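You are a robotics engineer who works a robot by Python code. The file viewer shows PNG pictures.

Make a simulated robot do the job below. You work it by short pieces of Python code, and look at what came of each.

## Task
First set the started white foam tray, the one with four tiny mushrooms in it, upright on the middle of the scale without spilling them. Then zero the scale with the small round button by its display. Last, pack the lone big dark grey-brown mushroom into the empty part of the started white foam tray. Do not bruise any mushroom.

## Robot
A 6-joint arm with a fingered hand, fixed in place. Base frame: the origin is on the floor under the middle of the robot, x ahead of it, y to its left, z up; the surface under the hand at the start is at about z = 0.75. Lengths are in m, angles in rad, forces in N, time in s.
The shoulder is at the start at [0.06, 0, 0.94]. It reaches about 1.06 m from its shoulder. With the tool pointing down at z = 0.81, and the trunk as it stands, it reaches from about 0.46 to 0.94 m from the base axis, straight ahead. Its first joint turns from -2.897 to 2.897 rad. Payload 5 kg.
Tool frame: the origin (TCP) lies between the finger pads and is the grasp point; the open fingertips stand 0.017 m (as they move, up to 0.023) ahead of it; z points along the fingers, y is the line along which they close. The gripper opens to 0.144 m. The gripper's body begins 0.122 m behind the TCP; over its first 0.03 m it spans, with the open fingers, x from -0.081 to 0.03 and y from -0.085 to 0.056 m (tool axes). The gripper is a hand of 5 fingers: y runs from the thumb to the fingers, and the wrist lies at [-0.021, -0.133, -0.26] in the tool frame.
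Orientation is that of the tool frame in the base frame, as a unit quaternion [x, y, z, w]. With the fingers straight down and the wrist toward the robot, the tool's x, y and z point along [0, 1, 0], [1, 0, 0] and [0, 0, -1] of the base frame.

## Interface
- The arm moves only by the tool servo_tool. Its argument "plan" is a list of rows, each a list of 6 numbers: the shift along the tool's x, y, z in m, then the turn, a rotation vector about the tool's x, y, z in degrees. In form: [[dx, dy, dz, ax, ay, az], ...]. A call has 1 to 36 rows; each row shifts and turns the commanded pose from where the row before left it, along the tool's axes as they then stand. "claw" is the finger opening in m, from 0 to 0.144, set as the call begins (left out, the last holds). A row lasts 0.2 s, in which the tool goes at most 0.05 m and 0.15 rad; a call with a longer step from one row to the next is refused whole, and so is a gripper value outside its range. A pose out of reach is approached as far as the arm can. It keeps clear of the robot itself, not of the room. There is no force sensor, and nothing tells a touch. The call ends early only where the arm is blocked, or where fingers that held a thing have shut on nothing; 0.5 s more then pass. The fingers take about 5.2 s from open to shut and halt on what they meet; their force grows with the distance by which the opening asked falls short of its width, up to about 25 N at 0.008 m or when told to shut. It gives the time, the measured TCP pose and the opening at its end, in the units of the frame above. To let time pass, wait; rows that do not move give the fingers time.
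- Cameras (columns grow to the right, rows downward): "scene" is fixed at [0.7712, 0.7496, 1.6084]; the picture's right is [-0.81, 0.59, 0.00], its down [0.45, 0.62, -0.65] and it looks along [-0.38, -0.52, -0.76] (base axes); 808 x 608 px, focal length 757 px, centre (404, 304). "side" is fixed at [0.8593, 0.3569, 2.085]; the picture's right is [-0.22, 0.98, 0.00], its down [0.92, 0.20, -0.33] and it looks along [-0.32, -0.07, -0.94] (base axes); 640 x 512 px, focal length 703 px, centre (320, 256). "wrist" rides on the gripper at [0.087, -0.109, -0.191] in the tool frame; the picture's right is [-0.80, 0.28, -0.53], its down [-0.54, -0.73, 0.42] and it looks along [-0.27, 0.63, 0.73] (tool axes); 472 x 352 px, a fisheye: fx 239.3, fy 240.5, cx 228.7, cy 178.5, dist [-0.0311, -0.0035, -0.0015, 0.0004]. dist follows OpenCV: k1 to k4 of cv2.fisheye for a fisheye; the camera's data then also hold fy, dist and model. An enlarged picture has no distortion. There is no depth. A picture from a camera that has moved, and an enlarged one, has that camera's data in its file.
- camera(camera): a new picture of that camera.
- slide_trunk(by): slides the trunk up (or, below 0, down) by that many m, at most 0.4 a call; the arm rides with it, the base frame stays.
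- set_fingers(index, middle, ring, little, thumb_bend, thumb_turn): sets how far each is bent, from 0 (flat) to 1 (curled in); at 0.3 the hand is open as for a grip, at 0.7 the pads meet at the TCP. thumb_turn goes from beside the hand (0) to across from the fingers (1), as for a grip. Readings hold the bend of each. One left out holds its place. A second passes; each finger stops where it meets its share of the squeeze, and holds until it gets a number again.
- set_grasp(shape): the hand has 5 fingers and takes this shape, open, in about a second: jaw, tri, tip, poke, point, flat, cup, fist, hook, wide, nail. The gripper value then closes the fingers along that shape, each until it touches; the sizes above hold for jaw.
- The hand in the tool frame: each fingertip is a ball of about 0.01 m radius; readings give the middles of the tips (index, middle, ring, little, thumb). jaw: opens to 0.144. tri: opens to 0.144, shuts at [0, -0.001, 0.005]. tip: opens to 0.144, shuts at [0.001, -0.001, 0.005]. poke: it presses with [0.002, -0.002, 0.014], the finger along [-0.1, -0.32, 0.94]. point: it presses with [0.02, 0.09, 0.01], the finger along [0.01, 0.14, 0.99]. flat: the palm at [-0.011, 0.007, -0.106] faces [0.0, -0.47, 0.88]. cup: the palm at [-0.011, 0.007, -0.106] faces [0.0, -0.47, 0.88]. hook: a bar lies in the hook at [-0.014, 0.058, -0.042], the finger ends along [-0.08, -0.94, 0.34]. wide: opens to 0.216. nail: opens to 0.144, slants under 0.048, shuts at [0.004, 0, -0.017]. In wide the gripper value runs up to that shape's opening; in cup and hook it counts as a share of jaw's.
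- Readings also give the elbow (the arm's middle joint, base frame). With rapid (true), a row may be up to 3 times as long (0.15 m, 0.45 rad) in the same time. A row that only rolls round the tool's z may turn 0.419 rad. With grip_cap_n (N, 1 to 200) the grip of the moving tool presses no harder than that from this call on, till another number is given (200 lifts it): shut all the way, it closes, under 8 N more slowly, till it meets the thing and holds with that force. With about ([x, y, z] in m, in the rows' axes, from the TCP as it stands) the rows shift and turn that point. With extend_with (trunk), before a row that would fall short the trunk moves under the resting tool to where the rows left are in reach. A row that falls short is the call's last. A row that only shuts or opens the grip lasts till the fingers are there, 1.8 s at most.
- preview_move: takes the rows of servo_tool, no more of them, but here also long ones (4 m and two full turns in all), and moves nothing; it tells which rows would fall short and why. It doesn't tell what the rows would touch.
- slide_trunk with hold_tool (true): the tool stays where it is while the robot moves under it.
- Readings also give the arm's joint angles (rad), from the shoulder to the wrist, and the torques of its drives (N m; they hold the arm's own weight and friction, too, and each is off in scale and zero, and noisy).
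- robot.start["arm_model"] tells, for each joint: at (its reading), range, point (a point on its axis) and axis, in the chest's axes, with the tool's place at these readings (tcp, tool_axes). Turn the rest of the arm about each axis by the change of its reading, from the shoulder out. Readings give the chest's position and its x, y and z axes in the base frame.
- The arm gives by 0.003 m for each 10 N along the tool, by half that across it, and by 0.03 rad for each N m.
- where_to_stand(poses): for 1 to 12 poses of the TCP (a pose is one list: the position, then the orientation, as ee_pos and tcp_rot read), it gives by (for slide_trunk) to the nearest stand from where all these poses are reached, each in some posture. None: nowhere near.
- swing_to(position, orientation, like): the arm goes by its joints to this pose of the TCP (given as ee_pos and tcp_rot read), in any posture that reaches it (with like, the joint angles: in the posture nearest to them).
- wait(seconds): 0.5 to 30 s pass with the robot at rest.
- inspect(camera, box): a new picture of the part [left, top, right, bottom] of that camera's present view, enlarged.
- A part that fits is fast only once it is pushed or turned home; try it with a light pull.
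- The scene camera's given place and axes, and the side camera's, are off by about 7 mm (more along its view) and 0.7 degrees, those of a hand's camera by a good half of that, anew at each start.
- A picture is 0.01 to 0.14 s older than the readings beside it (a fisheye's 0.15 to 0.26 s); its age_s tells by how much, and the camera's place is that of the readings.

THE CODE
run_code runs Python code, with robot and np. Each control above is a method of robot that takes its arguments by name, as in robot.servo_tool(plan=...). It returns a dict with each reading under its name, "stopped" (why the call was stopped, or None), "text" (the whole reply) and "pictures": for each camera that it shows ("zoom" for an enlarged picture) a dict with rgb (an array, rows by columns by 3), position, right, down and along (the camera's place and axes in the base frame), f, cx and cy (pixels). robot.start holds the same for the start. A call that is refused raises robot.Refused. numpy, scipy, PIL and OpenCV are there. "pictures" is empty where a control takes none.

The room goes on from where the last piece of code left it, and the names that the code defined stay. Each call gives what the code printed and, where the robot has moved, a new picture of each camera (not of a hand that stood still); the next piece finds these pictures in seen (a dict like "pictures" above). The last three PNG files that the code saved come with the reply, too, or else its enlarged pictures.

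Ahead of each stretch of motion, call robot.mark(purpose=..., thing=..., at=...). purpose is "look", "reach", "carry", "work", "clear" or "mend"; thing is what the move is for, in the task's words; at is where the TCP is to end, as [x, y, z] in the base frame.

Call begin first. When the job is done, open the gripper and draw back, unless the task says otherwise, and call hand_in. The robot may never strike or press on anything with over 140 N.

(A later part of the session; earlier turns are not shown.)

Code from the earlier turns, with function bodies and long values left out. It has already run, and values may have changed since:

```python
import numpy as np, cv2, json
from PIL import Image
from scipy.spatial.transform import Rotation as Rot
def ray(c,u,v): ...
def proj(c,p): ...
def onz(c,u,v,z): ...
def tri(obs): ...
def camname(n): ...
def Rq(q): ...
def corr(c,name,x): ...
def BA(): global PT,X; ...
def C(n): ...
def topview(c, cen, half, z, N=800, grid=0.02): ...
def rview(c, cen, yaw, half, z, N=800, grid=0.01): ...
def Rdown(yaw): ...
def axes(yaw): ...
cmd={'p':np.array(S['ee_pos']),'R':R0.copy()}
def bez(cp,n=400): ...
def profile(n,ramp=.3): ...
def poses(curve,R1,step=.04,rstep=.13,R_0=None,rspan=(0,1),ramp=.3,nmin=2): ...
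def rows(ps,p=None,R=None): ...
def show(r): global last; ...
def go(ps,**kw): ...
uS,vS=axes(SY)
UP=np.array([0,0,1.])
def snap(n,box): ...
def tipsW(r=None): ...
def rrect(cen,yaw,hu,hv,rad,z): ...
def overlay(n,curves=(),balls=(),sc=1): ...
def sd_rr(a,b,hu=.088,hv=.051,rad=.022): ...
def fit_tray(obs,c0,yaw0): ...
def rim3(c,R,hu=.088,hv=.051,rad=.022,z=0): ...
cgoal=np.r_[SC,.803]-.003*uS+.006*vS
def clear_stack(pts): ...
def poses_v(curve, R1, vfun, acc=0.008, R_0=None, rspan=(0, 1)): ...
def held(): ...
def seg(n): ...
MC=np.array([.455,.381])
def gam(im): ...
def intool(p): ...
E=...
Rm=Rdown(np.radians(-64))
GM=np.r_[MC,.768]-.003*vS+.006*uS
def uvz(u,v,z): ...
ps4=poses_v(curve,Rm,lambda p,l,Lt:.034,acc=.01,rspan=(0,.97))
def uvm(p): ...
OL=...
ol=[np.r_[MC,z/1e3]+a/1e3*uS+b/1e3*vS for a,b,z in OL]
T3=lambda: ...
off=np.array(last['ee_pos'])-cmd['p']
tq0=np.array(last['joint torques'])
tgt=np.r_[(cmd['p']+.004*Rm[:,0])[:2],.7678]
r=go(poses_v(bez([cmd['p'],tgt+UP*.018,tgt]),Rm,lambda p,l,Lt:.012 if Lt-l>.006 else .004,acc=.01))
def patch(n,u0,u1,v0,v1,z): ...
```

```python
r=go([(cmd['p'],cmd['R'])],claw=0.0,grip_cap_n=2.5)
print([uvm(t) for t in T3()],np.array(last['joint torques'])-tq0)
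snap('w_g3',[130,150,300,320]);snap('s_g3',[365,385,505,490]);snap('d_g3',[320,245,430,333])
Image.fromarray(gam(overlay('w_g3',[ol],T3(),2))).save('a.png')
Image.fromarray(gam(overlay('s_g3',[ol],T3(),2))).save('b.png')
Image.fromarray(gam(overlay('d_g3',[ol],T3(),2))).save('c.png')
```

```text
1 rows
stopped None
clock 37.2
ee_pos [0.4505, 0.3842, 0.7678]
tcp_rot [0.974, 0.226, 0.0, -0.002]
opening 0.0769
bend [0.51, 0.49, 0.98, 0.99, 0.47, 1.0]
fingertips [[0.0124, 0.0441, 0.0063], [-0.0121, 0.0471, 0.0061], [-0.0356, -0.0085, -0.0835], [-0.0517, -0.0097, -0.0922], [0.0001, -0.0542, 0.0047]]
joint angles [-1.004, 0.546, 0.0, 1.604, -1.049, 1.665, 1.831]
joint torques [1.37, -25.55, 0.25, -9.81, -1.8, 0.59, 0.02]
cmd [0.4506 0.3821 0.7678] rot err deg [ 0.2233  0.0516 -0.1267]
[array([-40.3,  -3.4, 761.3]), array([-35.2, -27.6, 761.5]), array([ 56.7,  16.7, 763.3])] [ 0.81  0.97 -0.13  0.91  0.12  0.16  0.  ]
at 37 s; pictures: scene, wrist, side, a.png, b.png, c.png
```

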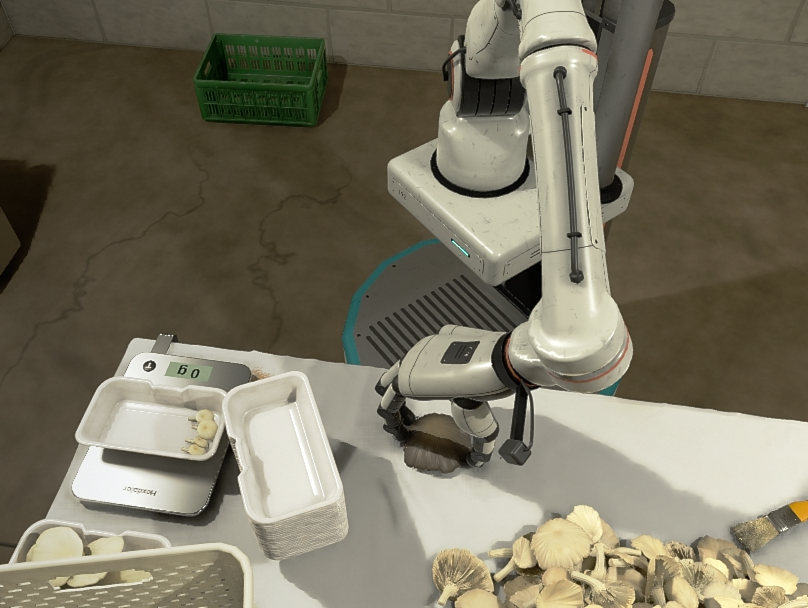

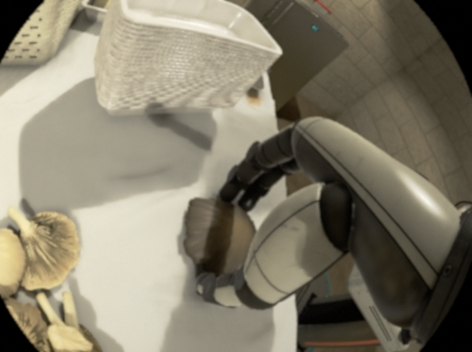

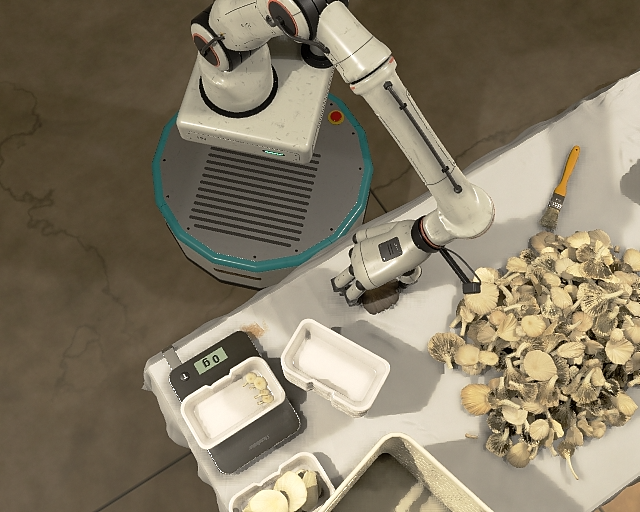

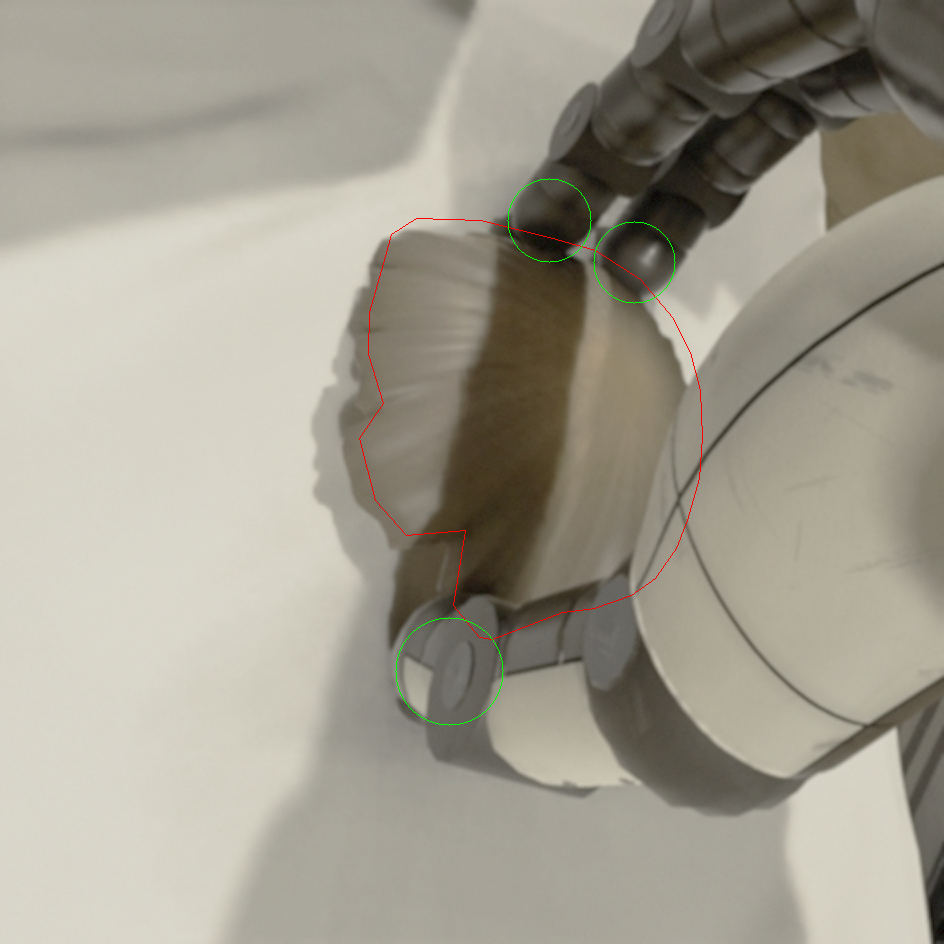

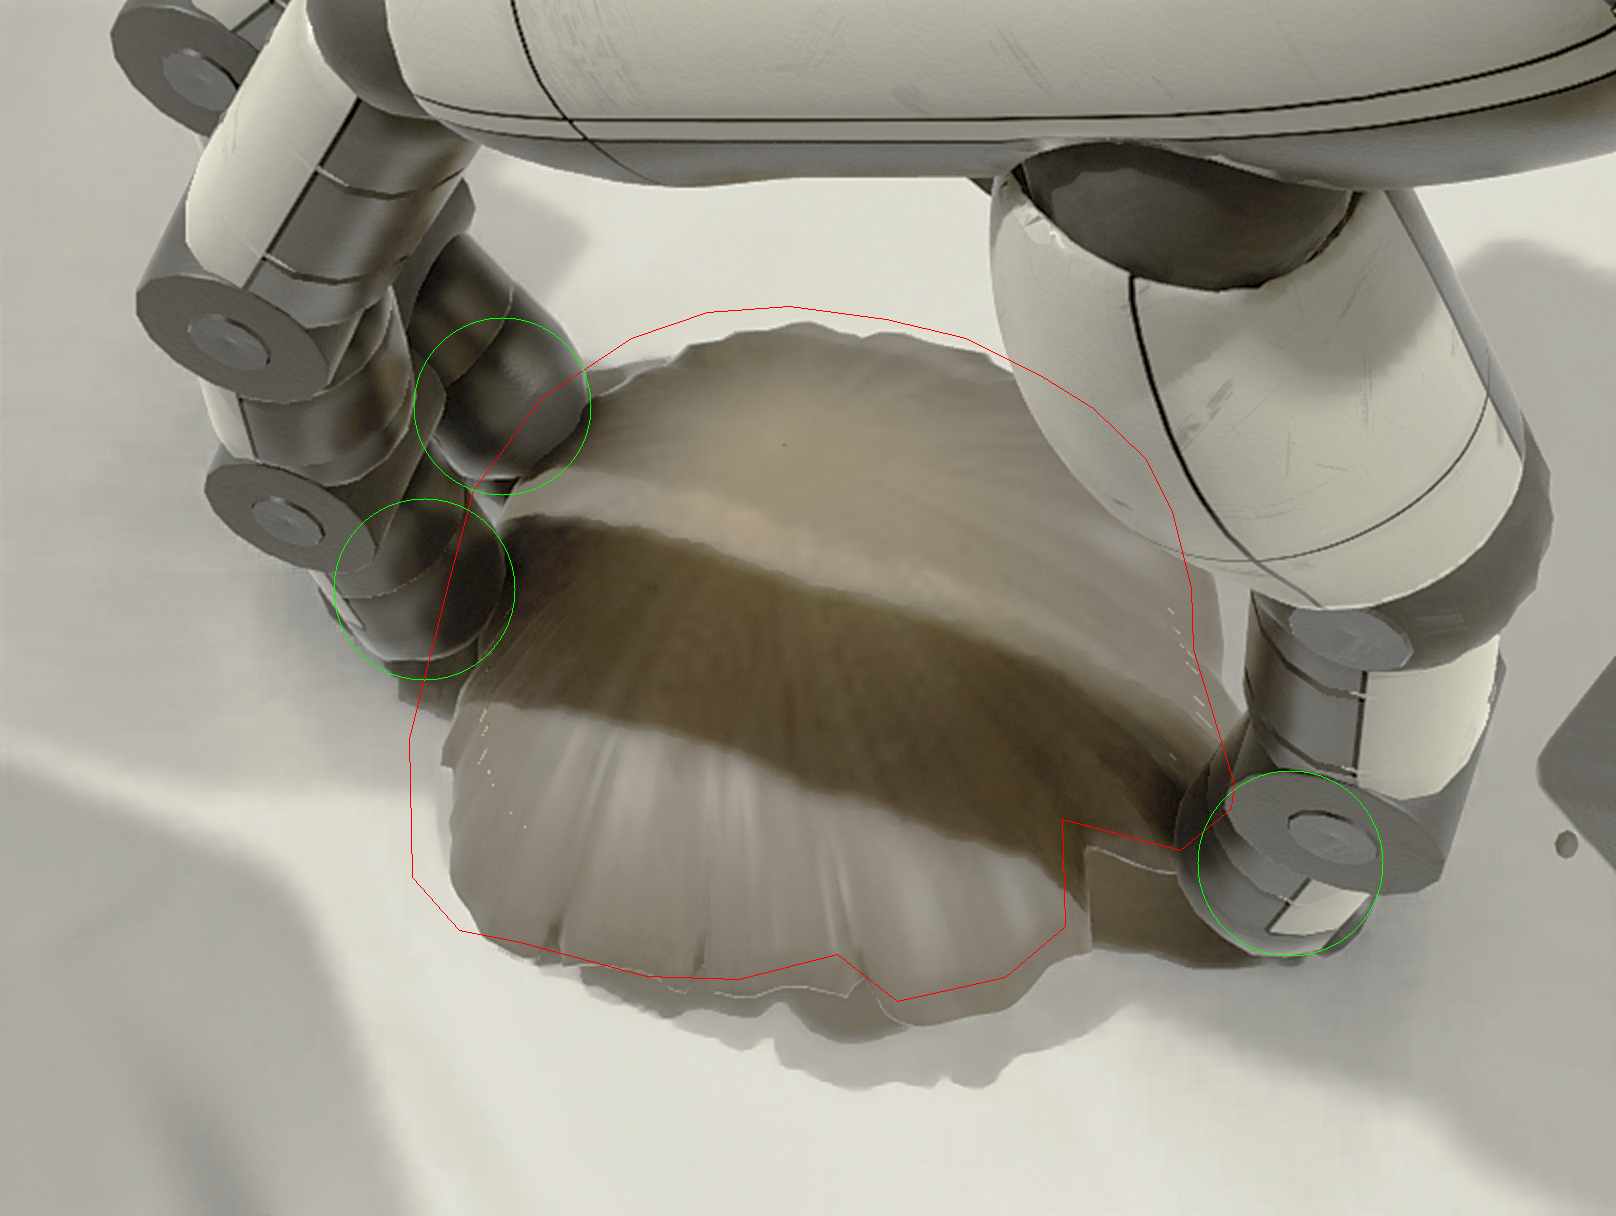

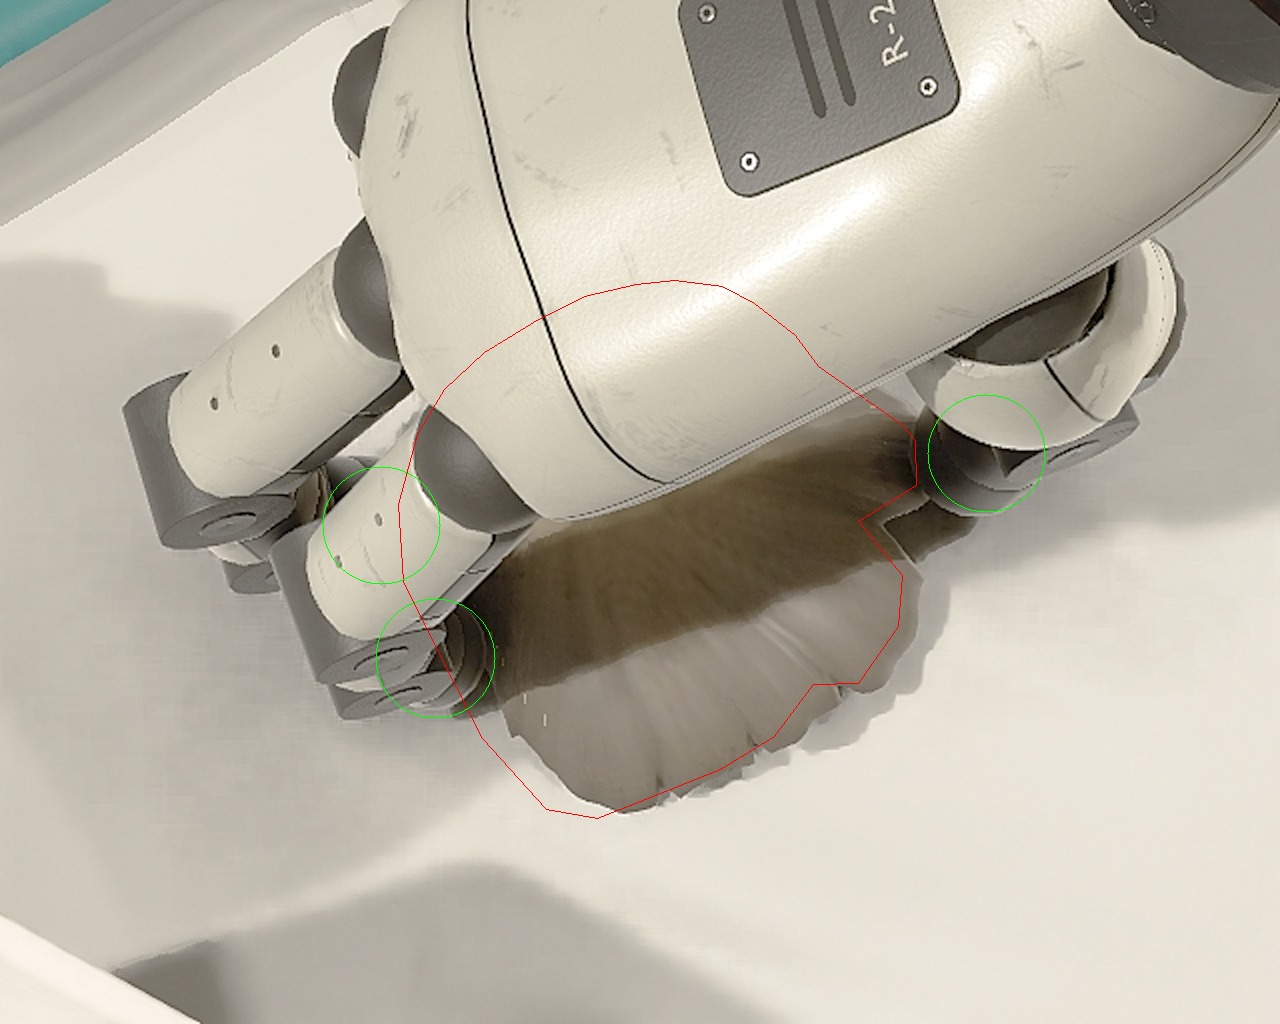

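```python
pm0=np.array(last['ee_pos']);Rm0=Rq(last['tcp_rot'])
ol_in=[Rm0.T@(p+.004*uS+.0023*vS-pm0) for p in ol]
def olW(p=None,R=None):
    p=np.array(last['ee_pos']) if p is None else p;R=Rq(last['tcp_rot']) if R is None else R
    return [p+R@a for a in ol_in]
CT=cgoal+.002*uS-.0017*vS
robot.mark(purpose='carry',thing='big dark grey-brown mushroom',at=(CT-.015*uS-.008*UP).tolist())
r=go(poses_v(bez([cmd['p'],cmd['p']+UP*.016]),Rm,lambda p,l,Lt:.006,acc=.004))
print([uvm(t) for t in T3()])
snap('w_g4',[130,150,300,320]);snap('s_g4',[365,380,505,485]);snap('d_g4',[320,245,430,333])
Image.fromarray(gam(np.hstack([overlay('w_g3',[],[],2),overlay('w_g4',[olW()],[],2)]))).save('a.png')
Image.fromarray(gam(overlay('s_g4',[olW()],T3(),2))).save('b.png')
```

```text
4 rows
stopped stopped in row 4: the held thing left the tool; the commanded pose is now the measured one
clock 38.3
ee_pos [0.4501, 0.3824, 0.7827]
tcp_rot [0.974, 0.226, 0.001, -0.003]
opening 0.0589
bend [0.56, 0.54, 0.95, 0.96, 0.52, 1.0]
fingertips [[0.0112, 0.035, 0.006], [-0.0125, 0.039, 0.0064], [-0.0357, -0.0091, -0.0792], [-0.0527, -0.0116, -0.088], [-0.0001, -0.0442, 0.004]]
joint angles [-1.004, 0.524, 0.0, 1.597, -1.061, 1.696, 1.803]
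joint torques [0.76, -26.0, 0.25, -10.94, -1.91, 0.59, 0.02]
cmd [0.4506 0.3821 0.7838] rot err deg [ 0.3092  0.189  -0.1267]
[array([-32.3,  -3.2, 776.5]), array([-28.4, -26.9, 776. ]), array([ 46.3,  11.7, 778.9])]
at 39 s; pictures: scene, wrist, side, a.png, b.png
```

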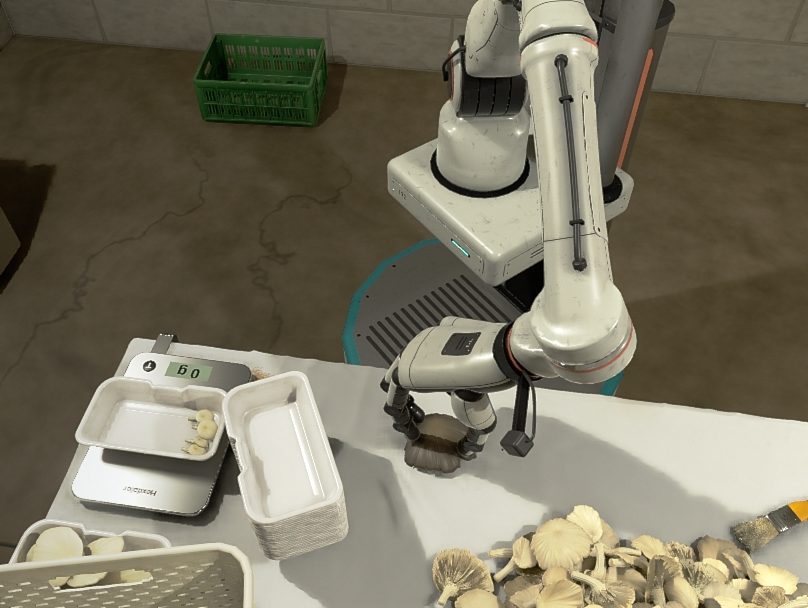

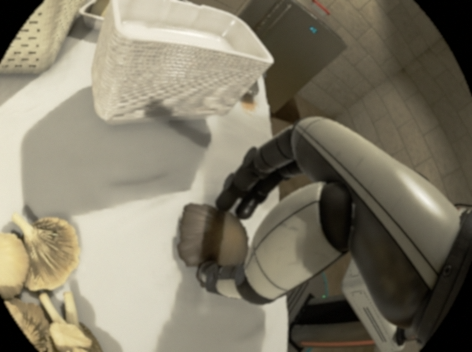

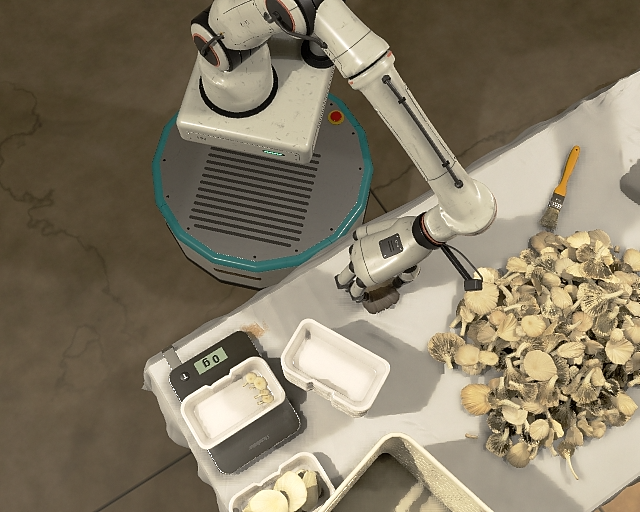

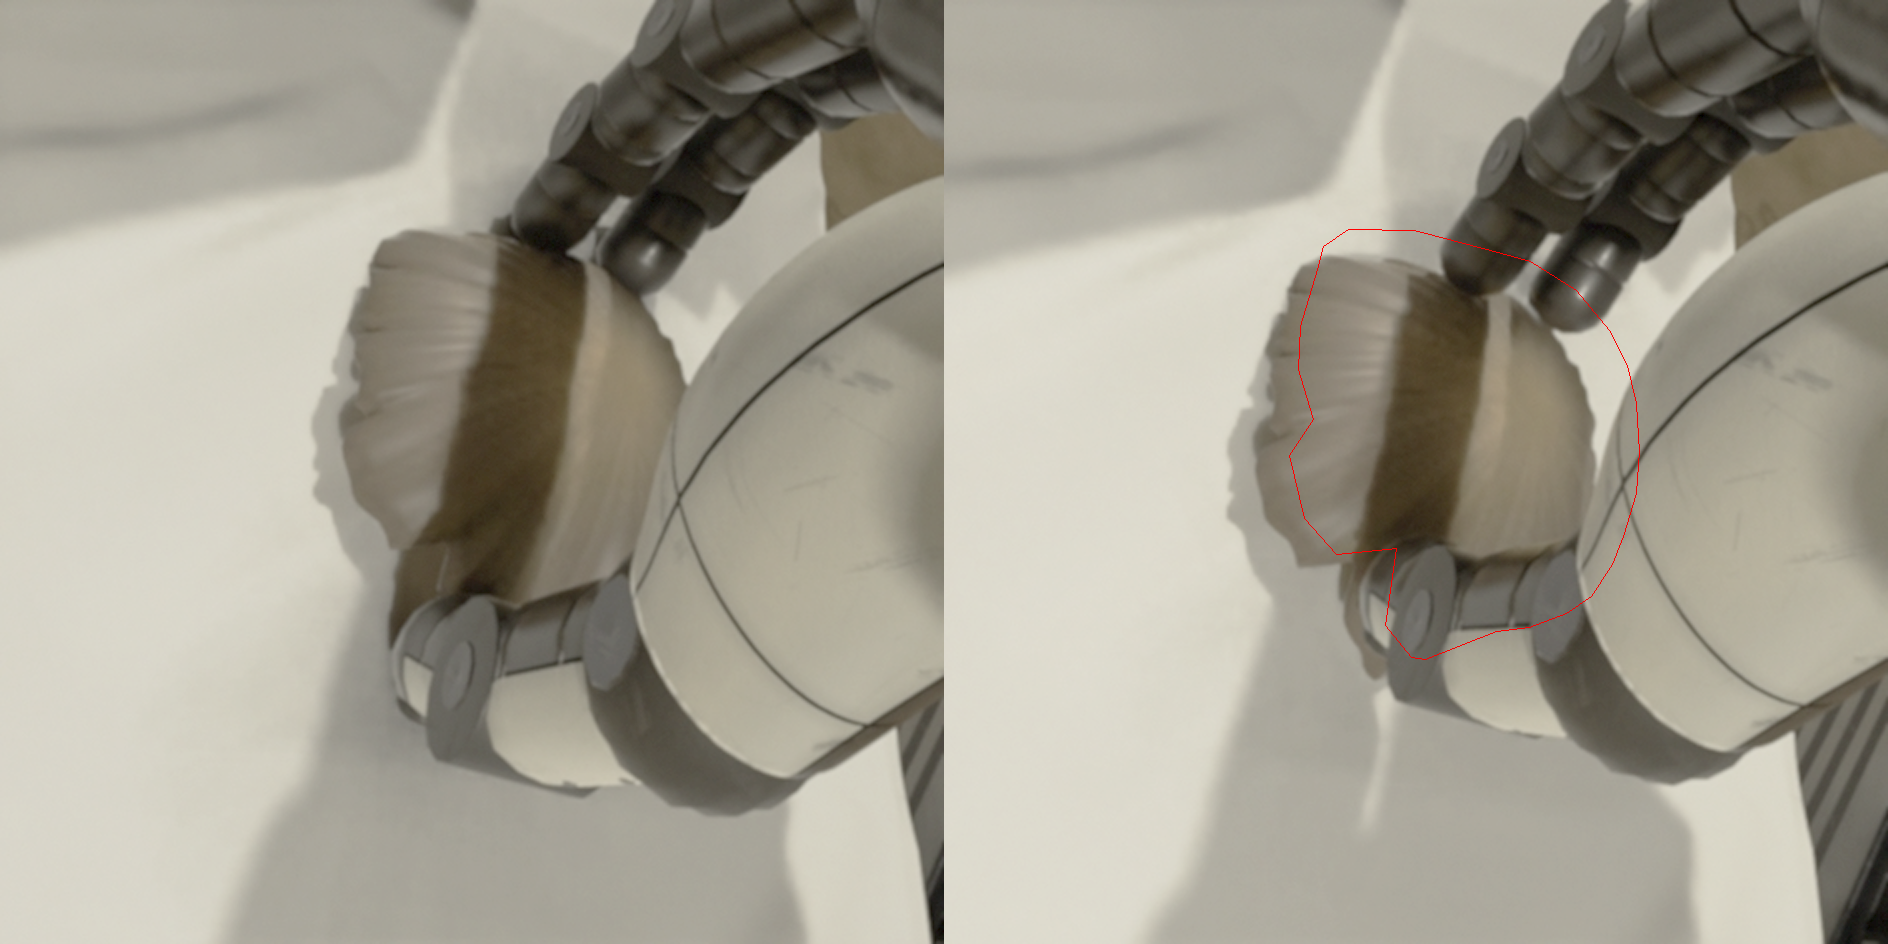

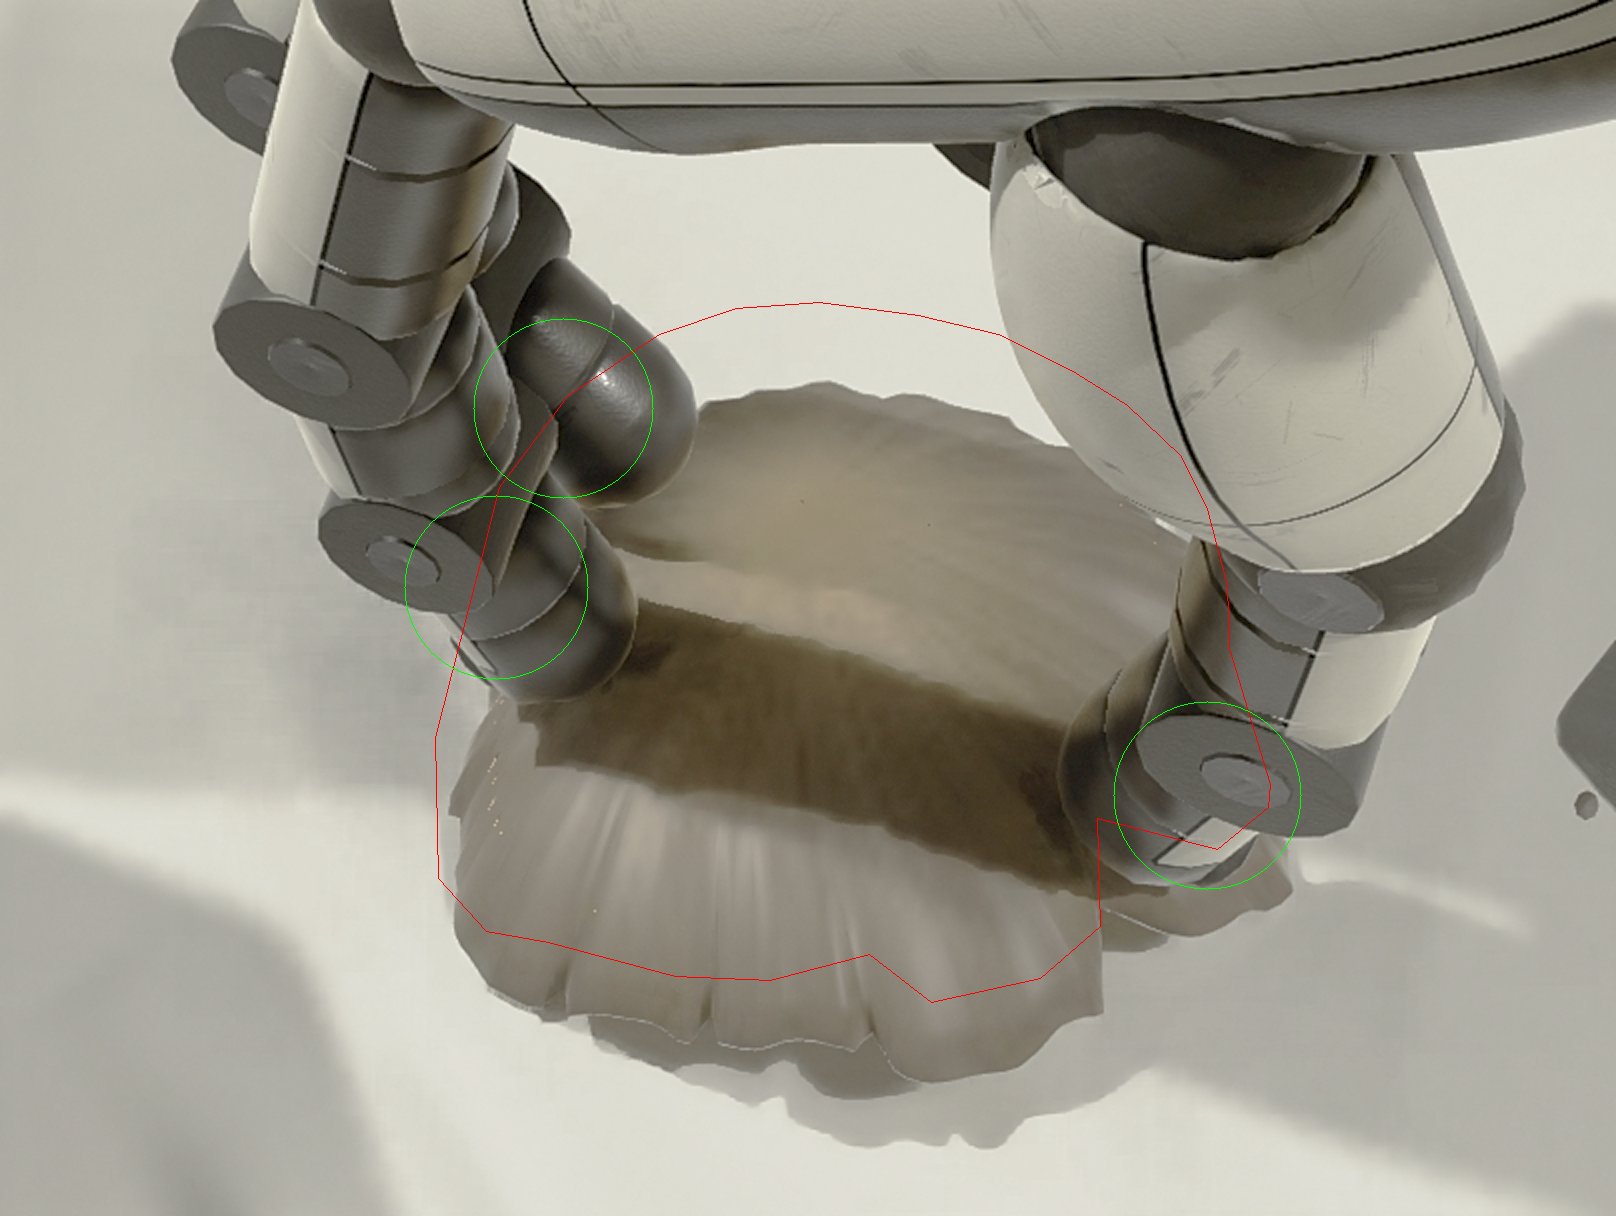

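```python
snap('s_g5',[365,380,505,485]);snap('d_g5',[320,245,430,333])
EP={k:tri([(C('s_m2'),a[0]/2,a[1]/2),(C('d_m2'),b[0]/2,b[1]/2)])[0] for k,(a,b) in E.items()}
def refit(n,pts):
    A=np.array([onz(C('s_m2'),E[k][0][0]/2,E[k][0][1]/2,EP[k][2]) for k in pts]);B=np.array([onz(C(n),pts[k][0]/2,pts[k][1]/2,EP[k][2]) for k in pts])
    a,b=A.mean(0),B.mean(0);A0,B0=A-a,B-b
    th=np.arctan2((A0[:,0]*B0[:,1]-A0[:,1]*B0[:,0]).sum(),(A0[:,:2]*B0[:,:2]).sum());Rz=Rot.from_rotvec([0,0,th]).as_matrix()
    print('turn',np.degrees(th),'shift uv',(b-a)@uS,(b-a)@vS,'res',np.linalg.norm(A0@Rz.T-B0,axis=1))
    return lambda p:Rz@(p-a)+b
Tm=refit('s_g4',{'notch':(1100,908),'lobe':(1103,1014),'left':(449,815),'crk1':(872,1035),'near':(884,398)})
ol2=[Tm(p) for p in ol]
Image.fromarray(gam(overlay('s_g5',[ol2],T3(),2))).save('a.png')
Image.fromarray(gam(overlay('d_g5',[ol2],T3(),2))).save('b.png')
```

```text
turn -1.3261647537929657 shift uv 0.004811423462484045 0.0024352145571589386 res [0.0001 0.0001 0.0003 0.0001 0.0002]
at 39 s; pictures: a.png, b.png
```

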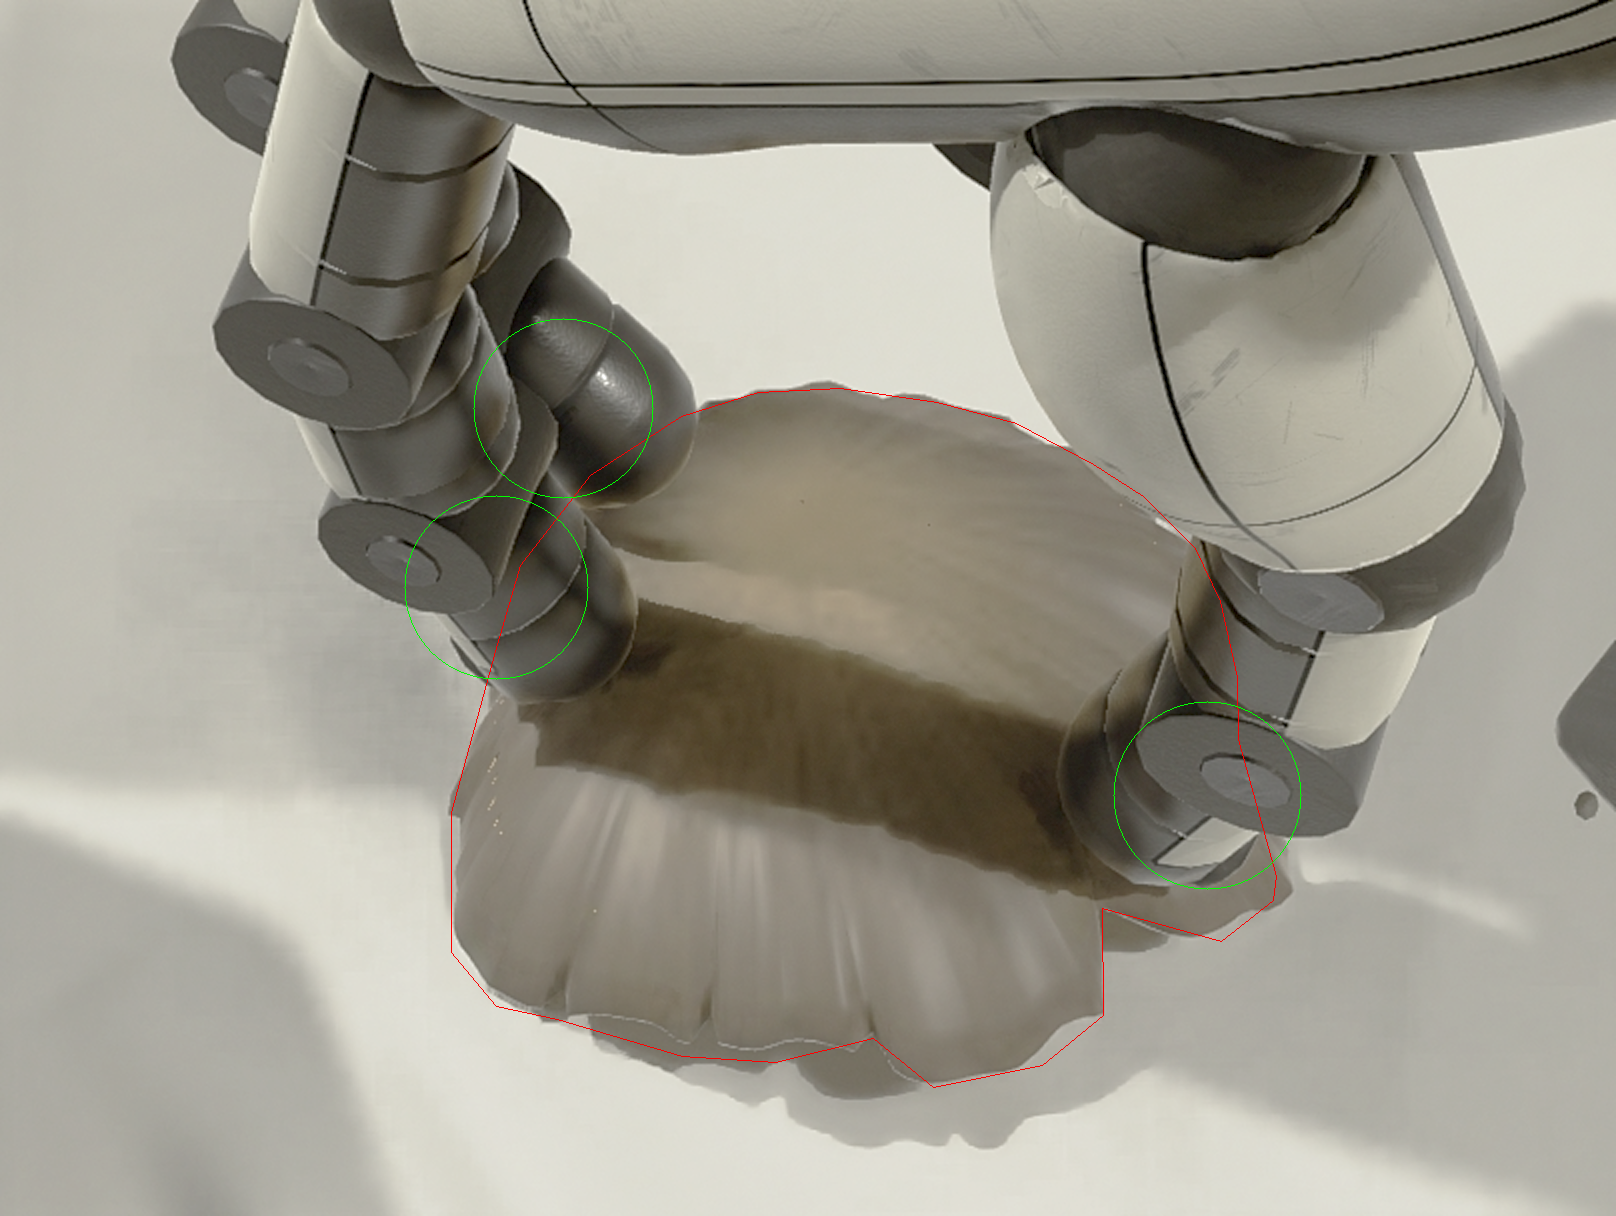

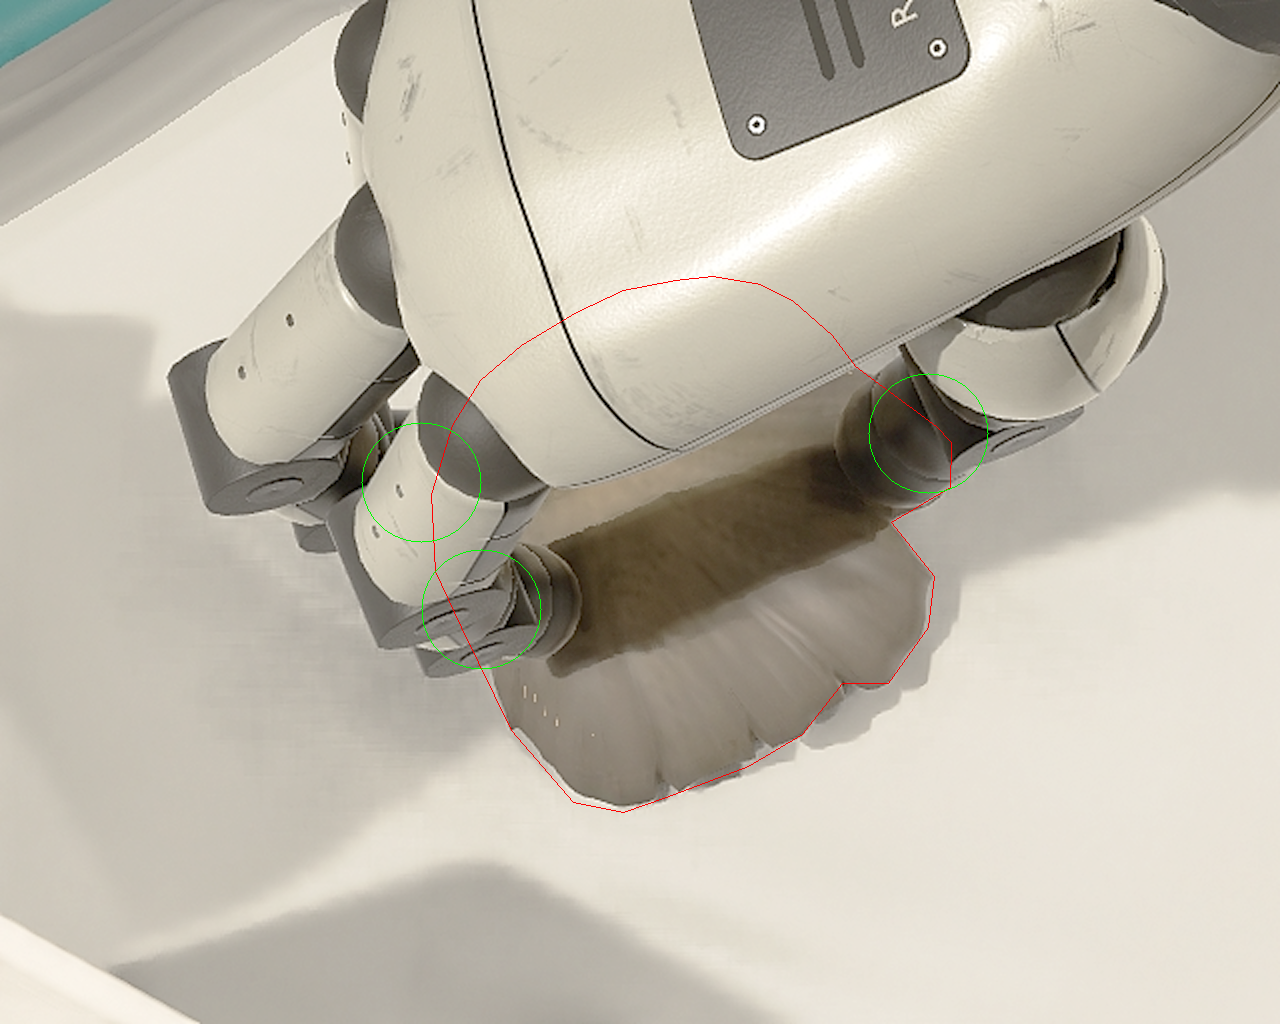

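```python
def mp(a,b,z=760): return Tm(np.r_[MC,z/1e3]+a/1e3*uS+b/1e3*vS)
cth=mp(31,29);cfi=mp(-28.5,-31.5)
dy=(cfi-cth)*[1,1,0];Lg=np.linalg.norm(dy);dy/=Lg;yaw2=np.arctan2(dy[1],dy[0]);print(np.degrees(yaw2),Lg)
Rm3=Rdown(yaw2)@Rot.from_rotvec([np.radians(-.9),0,0]).as_matrix()
print('thumb/finger dz',(Rm3@[0,-.054,.0047])[2],(Rm3@[0,.047,.0062])[2])
G2=np.r_[((cth+cfi)/2-.001*dy)[:2],.7668]
cmd['p']=np.array(last['ee_pos']);cmd['R']=Rq(last['tcp_rot'])
Rm4=Rdown(np.radians(-78))
print(G2,robot.preview_move(plan=rows([(G2+UP*.024,Rm3),(G2,Rm3),(G2+UP*.17,Rm3),(CT+UP*.14,Rm4),(CT-UP*.012-.015*uS,Rm4)]))['text'])
print(robot.preview_move(plan=rows([(G2+UP*.024,Rm3),(G2,Rm3),(uvz(.26,-.11,.83),Rm3),(uvz(.08,-.11,.84),Rm4),(CT+UP*.04,Rm4),(CT-UP*.012-.015*uS,Rm4)]))['text'])
```

```text
-91.80361853110257 0.08485575996949182
thumb/finger dz -0.005547615307502121 -0.005460991207730723
[0.4513 0.3872 0.7668] every row is in reach
fingertips at the last pose, as now bent (base frame): [[0.75, 0.133, 0.786], [0.727, 0.123, 0.786], [0.696, 0.161, 0.871], [0.679, 0.159, 0.88], [0.725, 0.197, 0.787]]
every row is in reach
fingertips at the last pose, as now bent (base frame): [[0.75, 0.133, 0.786], [0.727, 0.123, 0.786], [0.696, 0.161, 0.871], [0.679, 0.158, 0.88], [0.725, 0.196, 0.787]]
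at 39 s; pictures: scene, wrist, side
```

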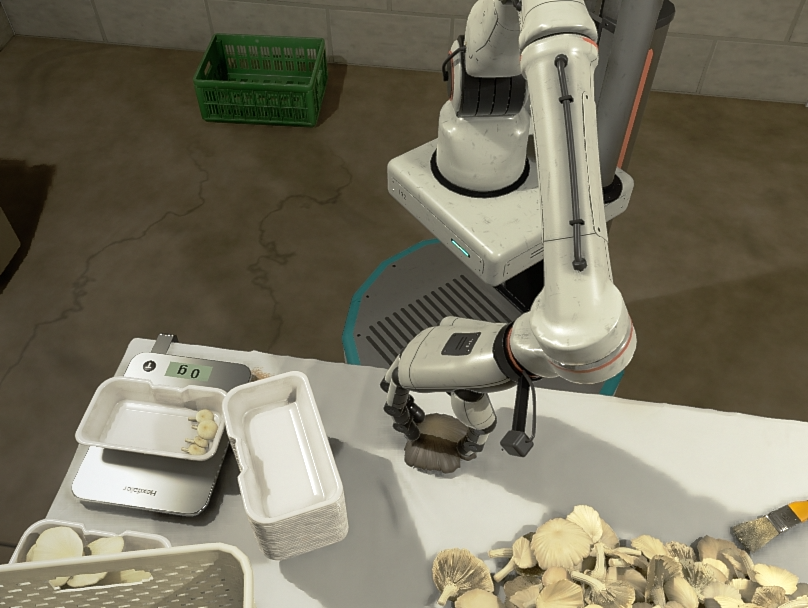

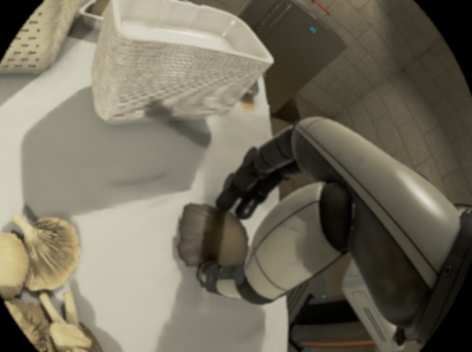

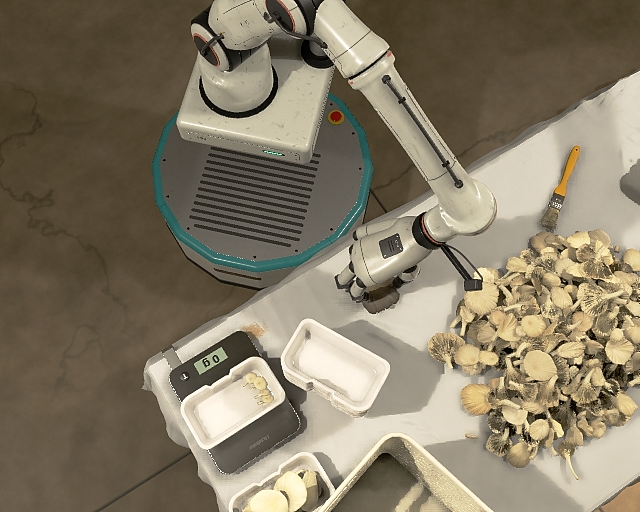

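```python
robot.mark(purpose='mend',thing='big dark grey-brown mushroom',at=G2.tolist())
p0=cmd['p'].copy();Ra=cmd['R'].copy();rv=Rot.from_matrix(Ra.T@Rm3).as_rotvec()
fr=[0,.03,.13,.3,.5,.7,.87,.97,1];dz=[.003,.005,.006,.006,.006,.006,.005,.003,.001]
ps=[(np.r_[(p0+(G2-p0)*f)[:2],p0[2]+h],Ra@Rot.from_rotvec(rv*f).as_matrix()) for f,h in zip(fr,dz)]
r=go(ps,claw=0.104)
tq0=np.array(last['joint torques'])
print([uvm(t) for t in T3()],uvm(cth),uvm(cfi))
if r['opening']>.099 and r['stopped'] is None and np.linalg.norm((np.array(r['ee_pos'])-G2)[:2])<.0035:
    cmd['p'][2]=r['ee_pos'][2]
    r=go(poses_v(bez([cmd['p'],G2]),Rm3,lambda p,l,Lt:.008 if Lt-l>.005 else .003,acc=.008))
    print([uvm(t) for t in T3()],np.array(last['joint torques'])-tq0)
snap('w_g6',[130,150,300,320]);snap('s_g6',[365,385,505,490]);snap('d_g6',[320,245,430,333])
Image.fromarray(gam(overlay('w_g6',[ol2],T3(),2))).save('a.png')
Image.fromarray(gam(overlay('s_g6',[ol2],T3(),2))).save('b.png')
Image.fromarray(gam(overlay('d_g6',[ol2],T3(),2))).save('c.png')
```

```text
9 rows
stopped None
clock 41.0
ee_pos [0.4508, 0.3878, 0.7843]
tcp_rot [1.0, -0.016, 0.0, 0.009]
opening 0.1041
bend [0.41, 0.41, 0.95, 0.96, 0.41, 0.99]
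fingertips [[0.0118, 0.0624, 0.006], [-0.0123, 0.0612, 0.0047], [-0.0357, -0.0091, -0.0792], [-0.0528, -0.0112, -0.0881], [0.0003, -0.0634, 0.004]]
joint angles [-0.951, 0.696, 0.0, 1.323, -1.058, 2.086, 1.906]
joint torques [0.51, -29.3, 0.29, -10.68, -1.5, 0.84, 0.03]
cmd [0.4513 0.3872 0.7837] rot err deg [-0.131   0.016   0.0298]
[array([-43.6, -35.7, 779.4]), array([-25.2, -51.3, 780.7]), array([ 50.9,  48.2, 779.2])] [ 35.3  32.  760. ] [-22.7 -29.9 760. ]
4 rows
stopped None
clock 41.9
ee_pos [0.4513, 0.387, 0.7674]
tcp_rot [1.0, -0.015, 0.001, 0.007]
opening 0.1039
bend [0.41, 0.41, 0.95, 0.96, 0.41, 0.99]
fingertips [[0.0118, 0.0624, 0.006], [-0.0123, 0.0612, 0.0047], [-0.0357, -0.0091, -0.0792], [-0.0528, -0.0112, -0.0881], [0.0003, -0.0634, 0.004]]
joint angles [-0.949, 0.716, 0.0, 1.333, -1.031, 2.039, 1.941]
joint torques [1.08, -28.64, 0.32, -9.57, -1.28, 0.82, 0.01]
cmd [0.4513 0.3872 0.7668] rot err deg [ 0.0999  0.1278 -0.0839]
[array([-44.6, -35.8, 762.3]), array([-26.2, -51.4, 763.5]), array([ 50.1,  47.9, 762.5])] [ 0.57  0.66  0.03  1.11  0.22 -0.02 -0.02]
at 42 s; pictures: scene, wrist, side, a.png, b.png, c.png
```

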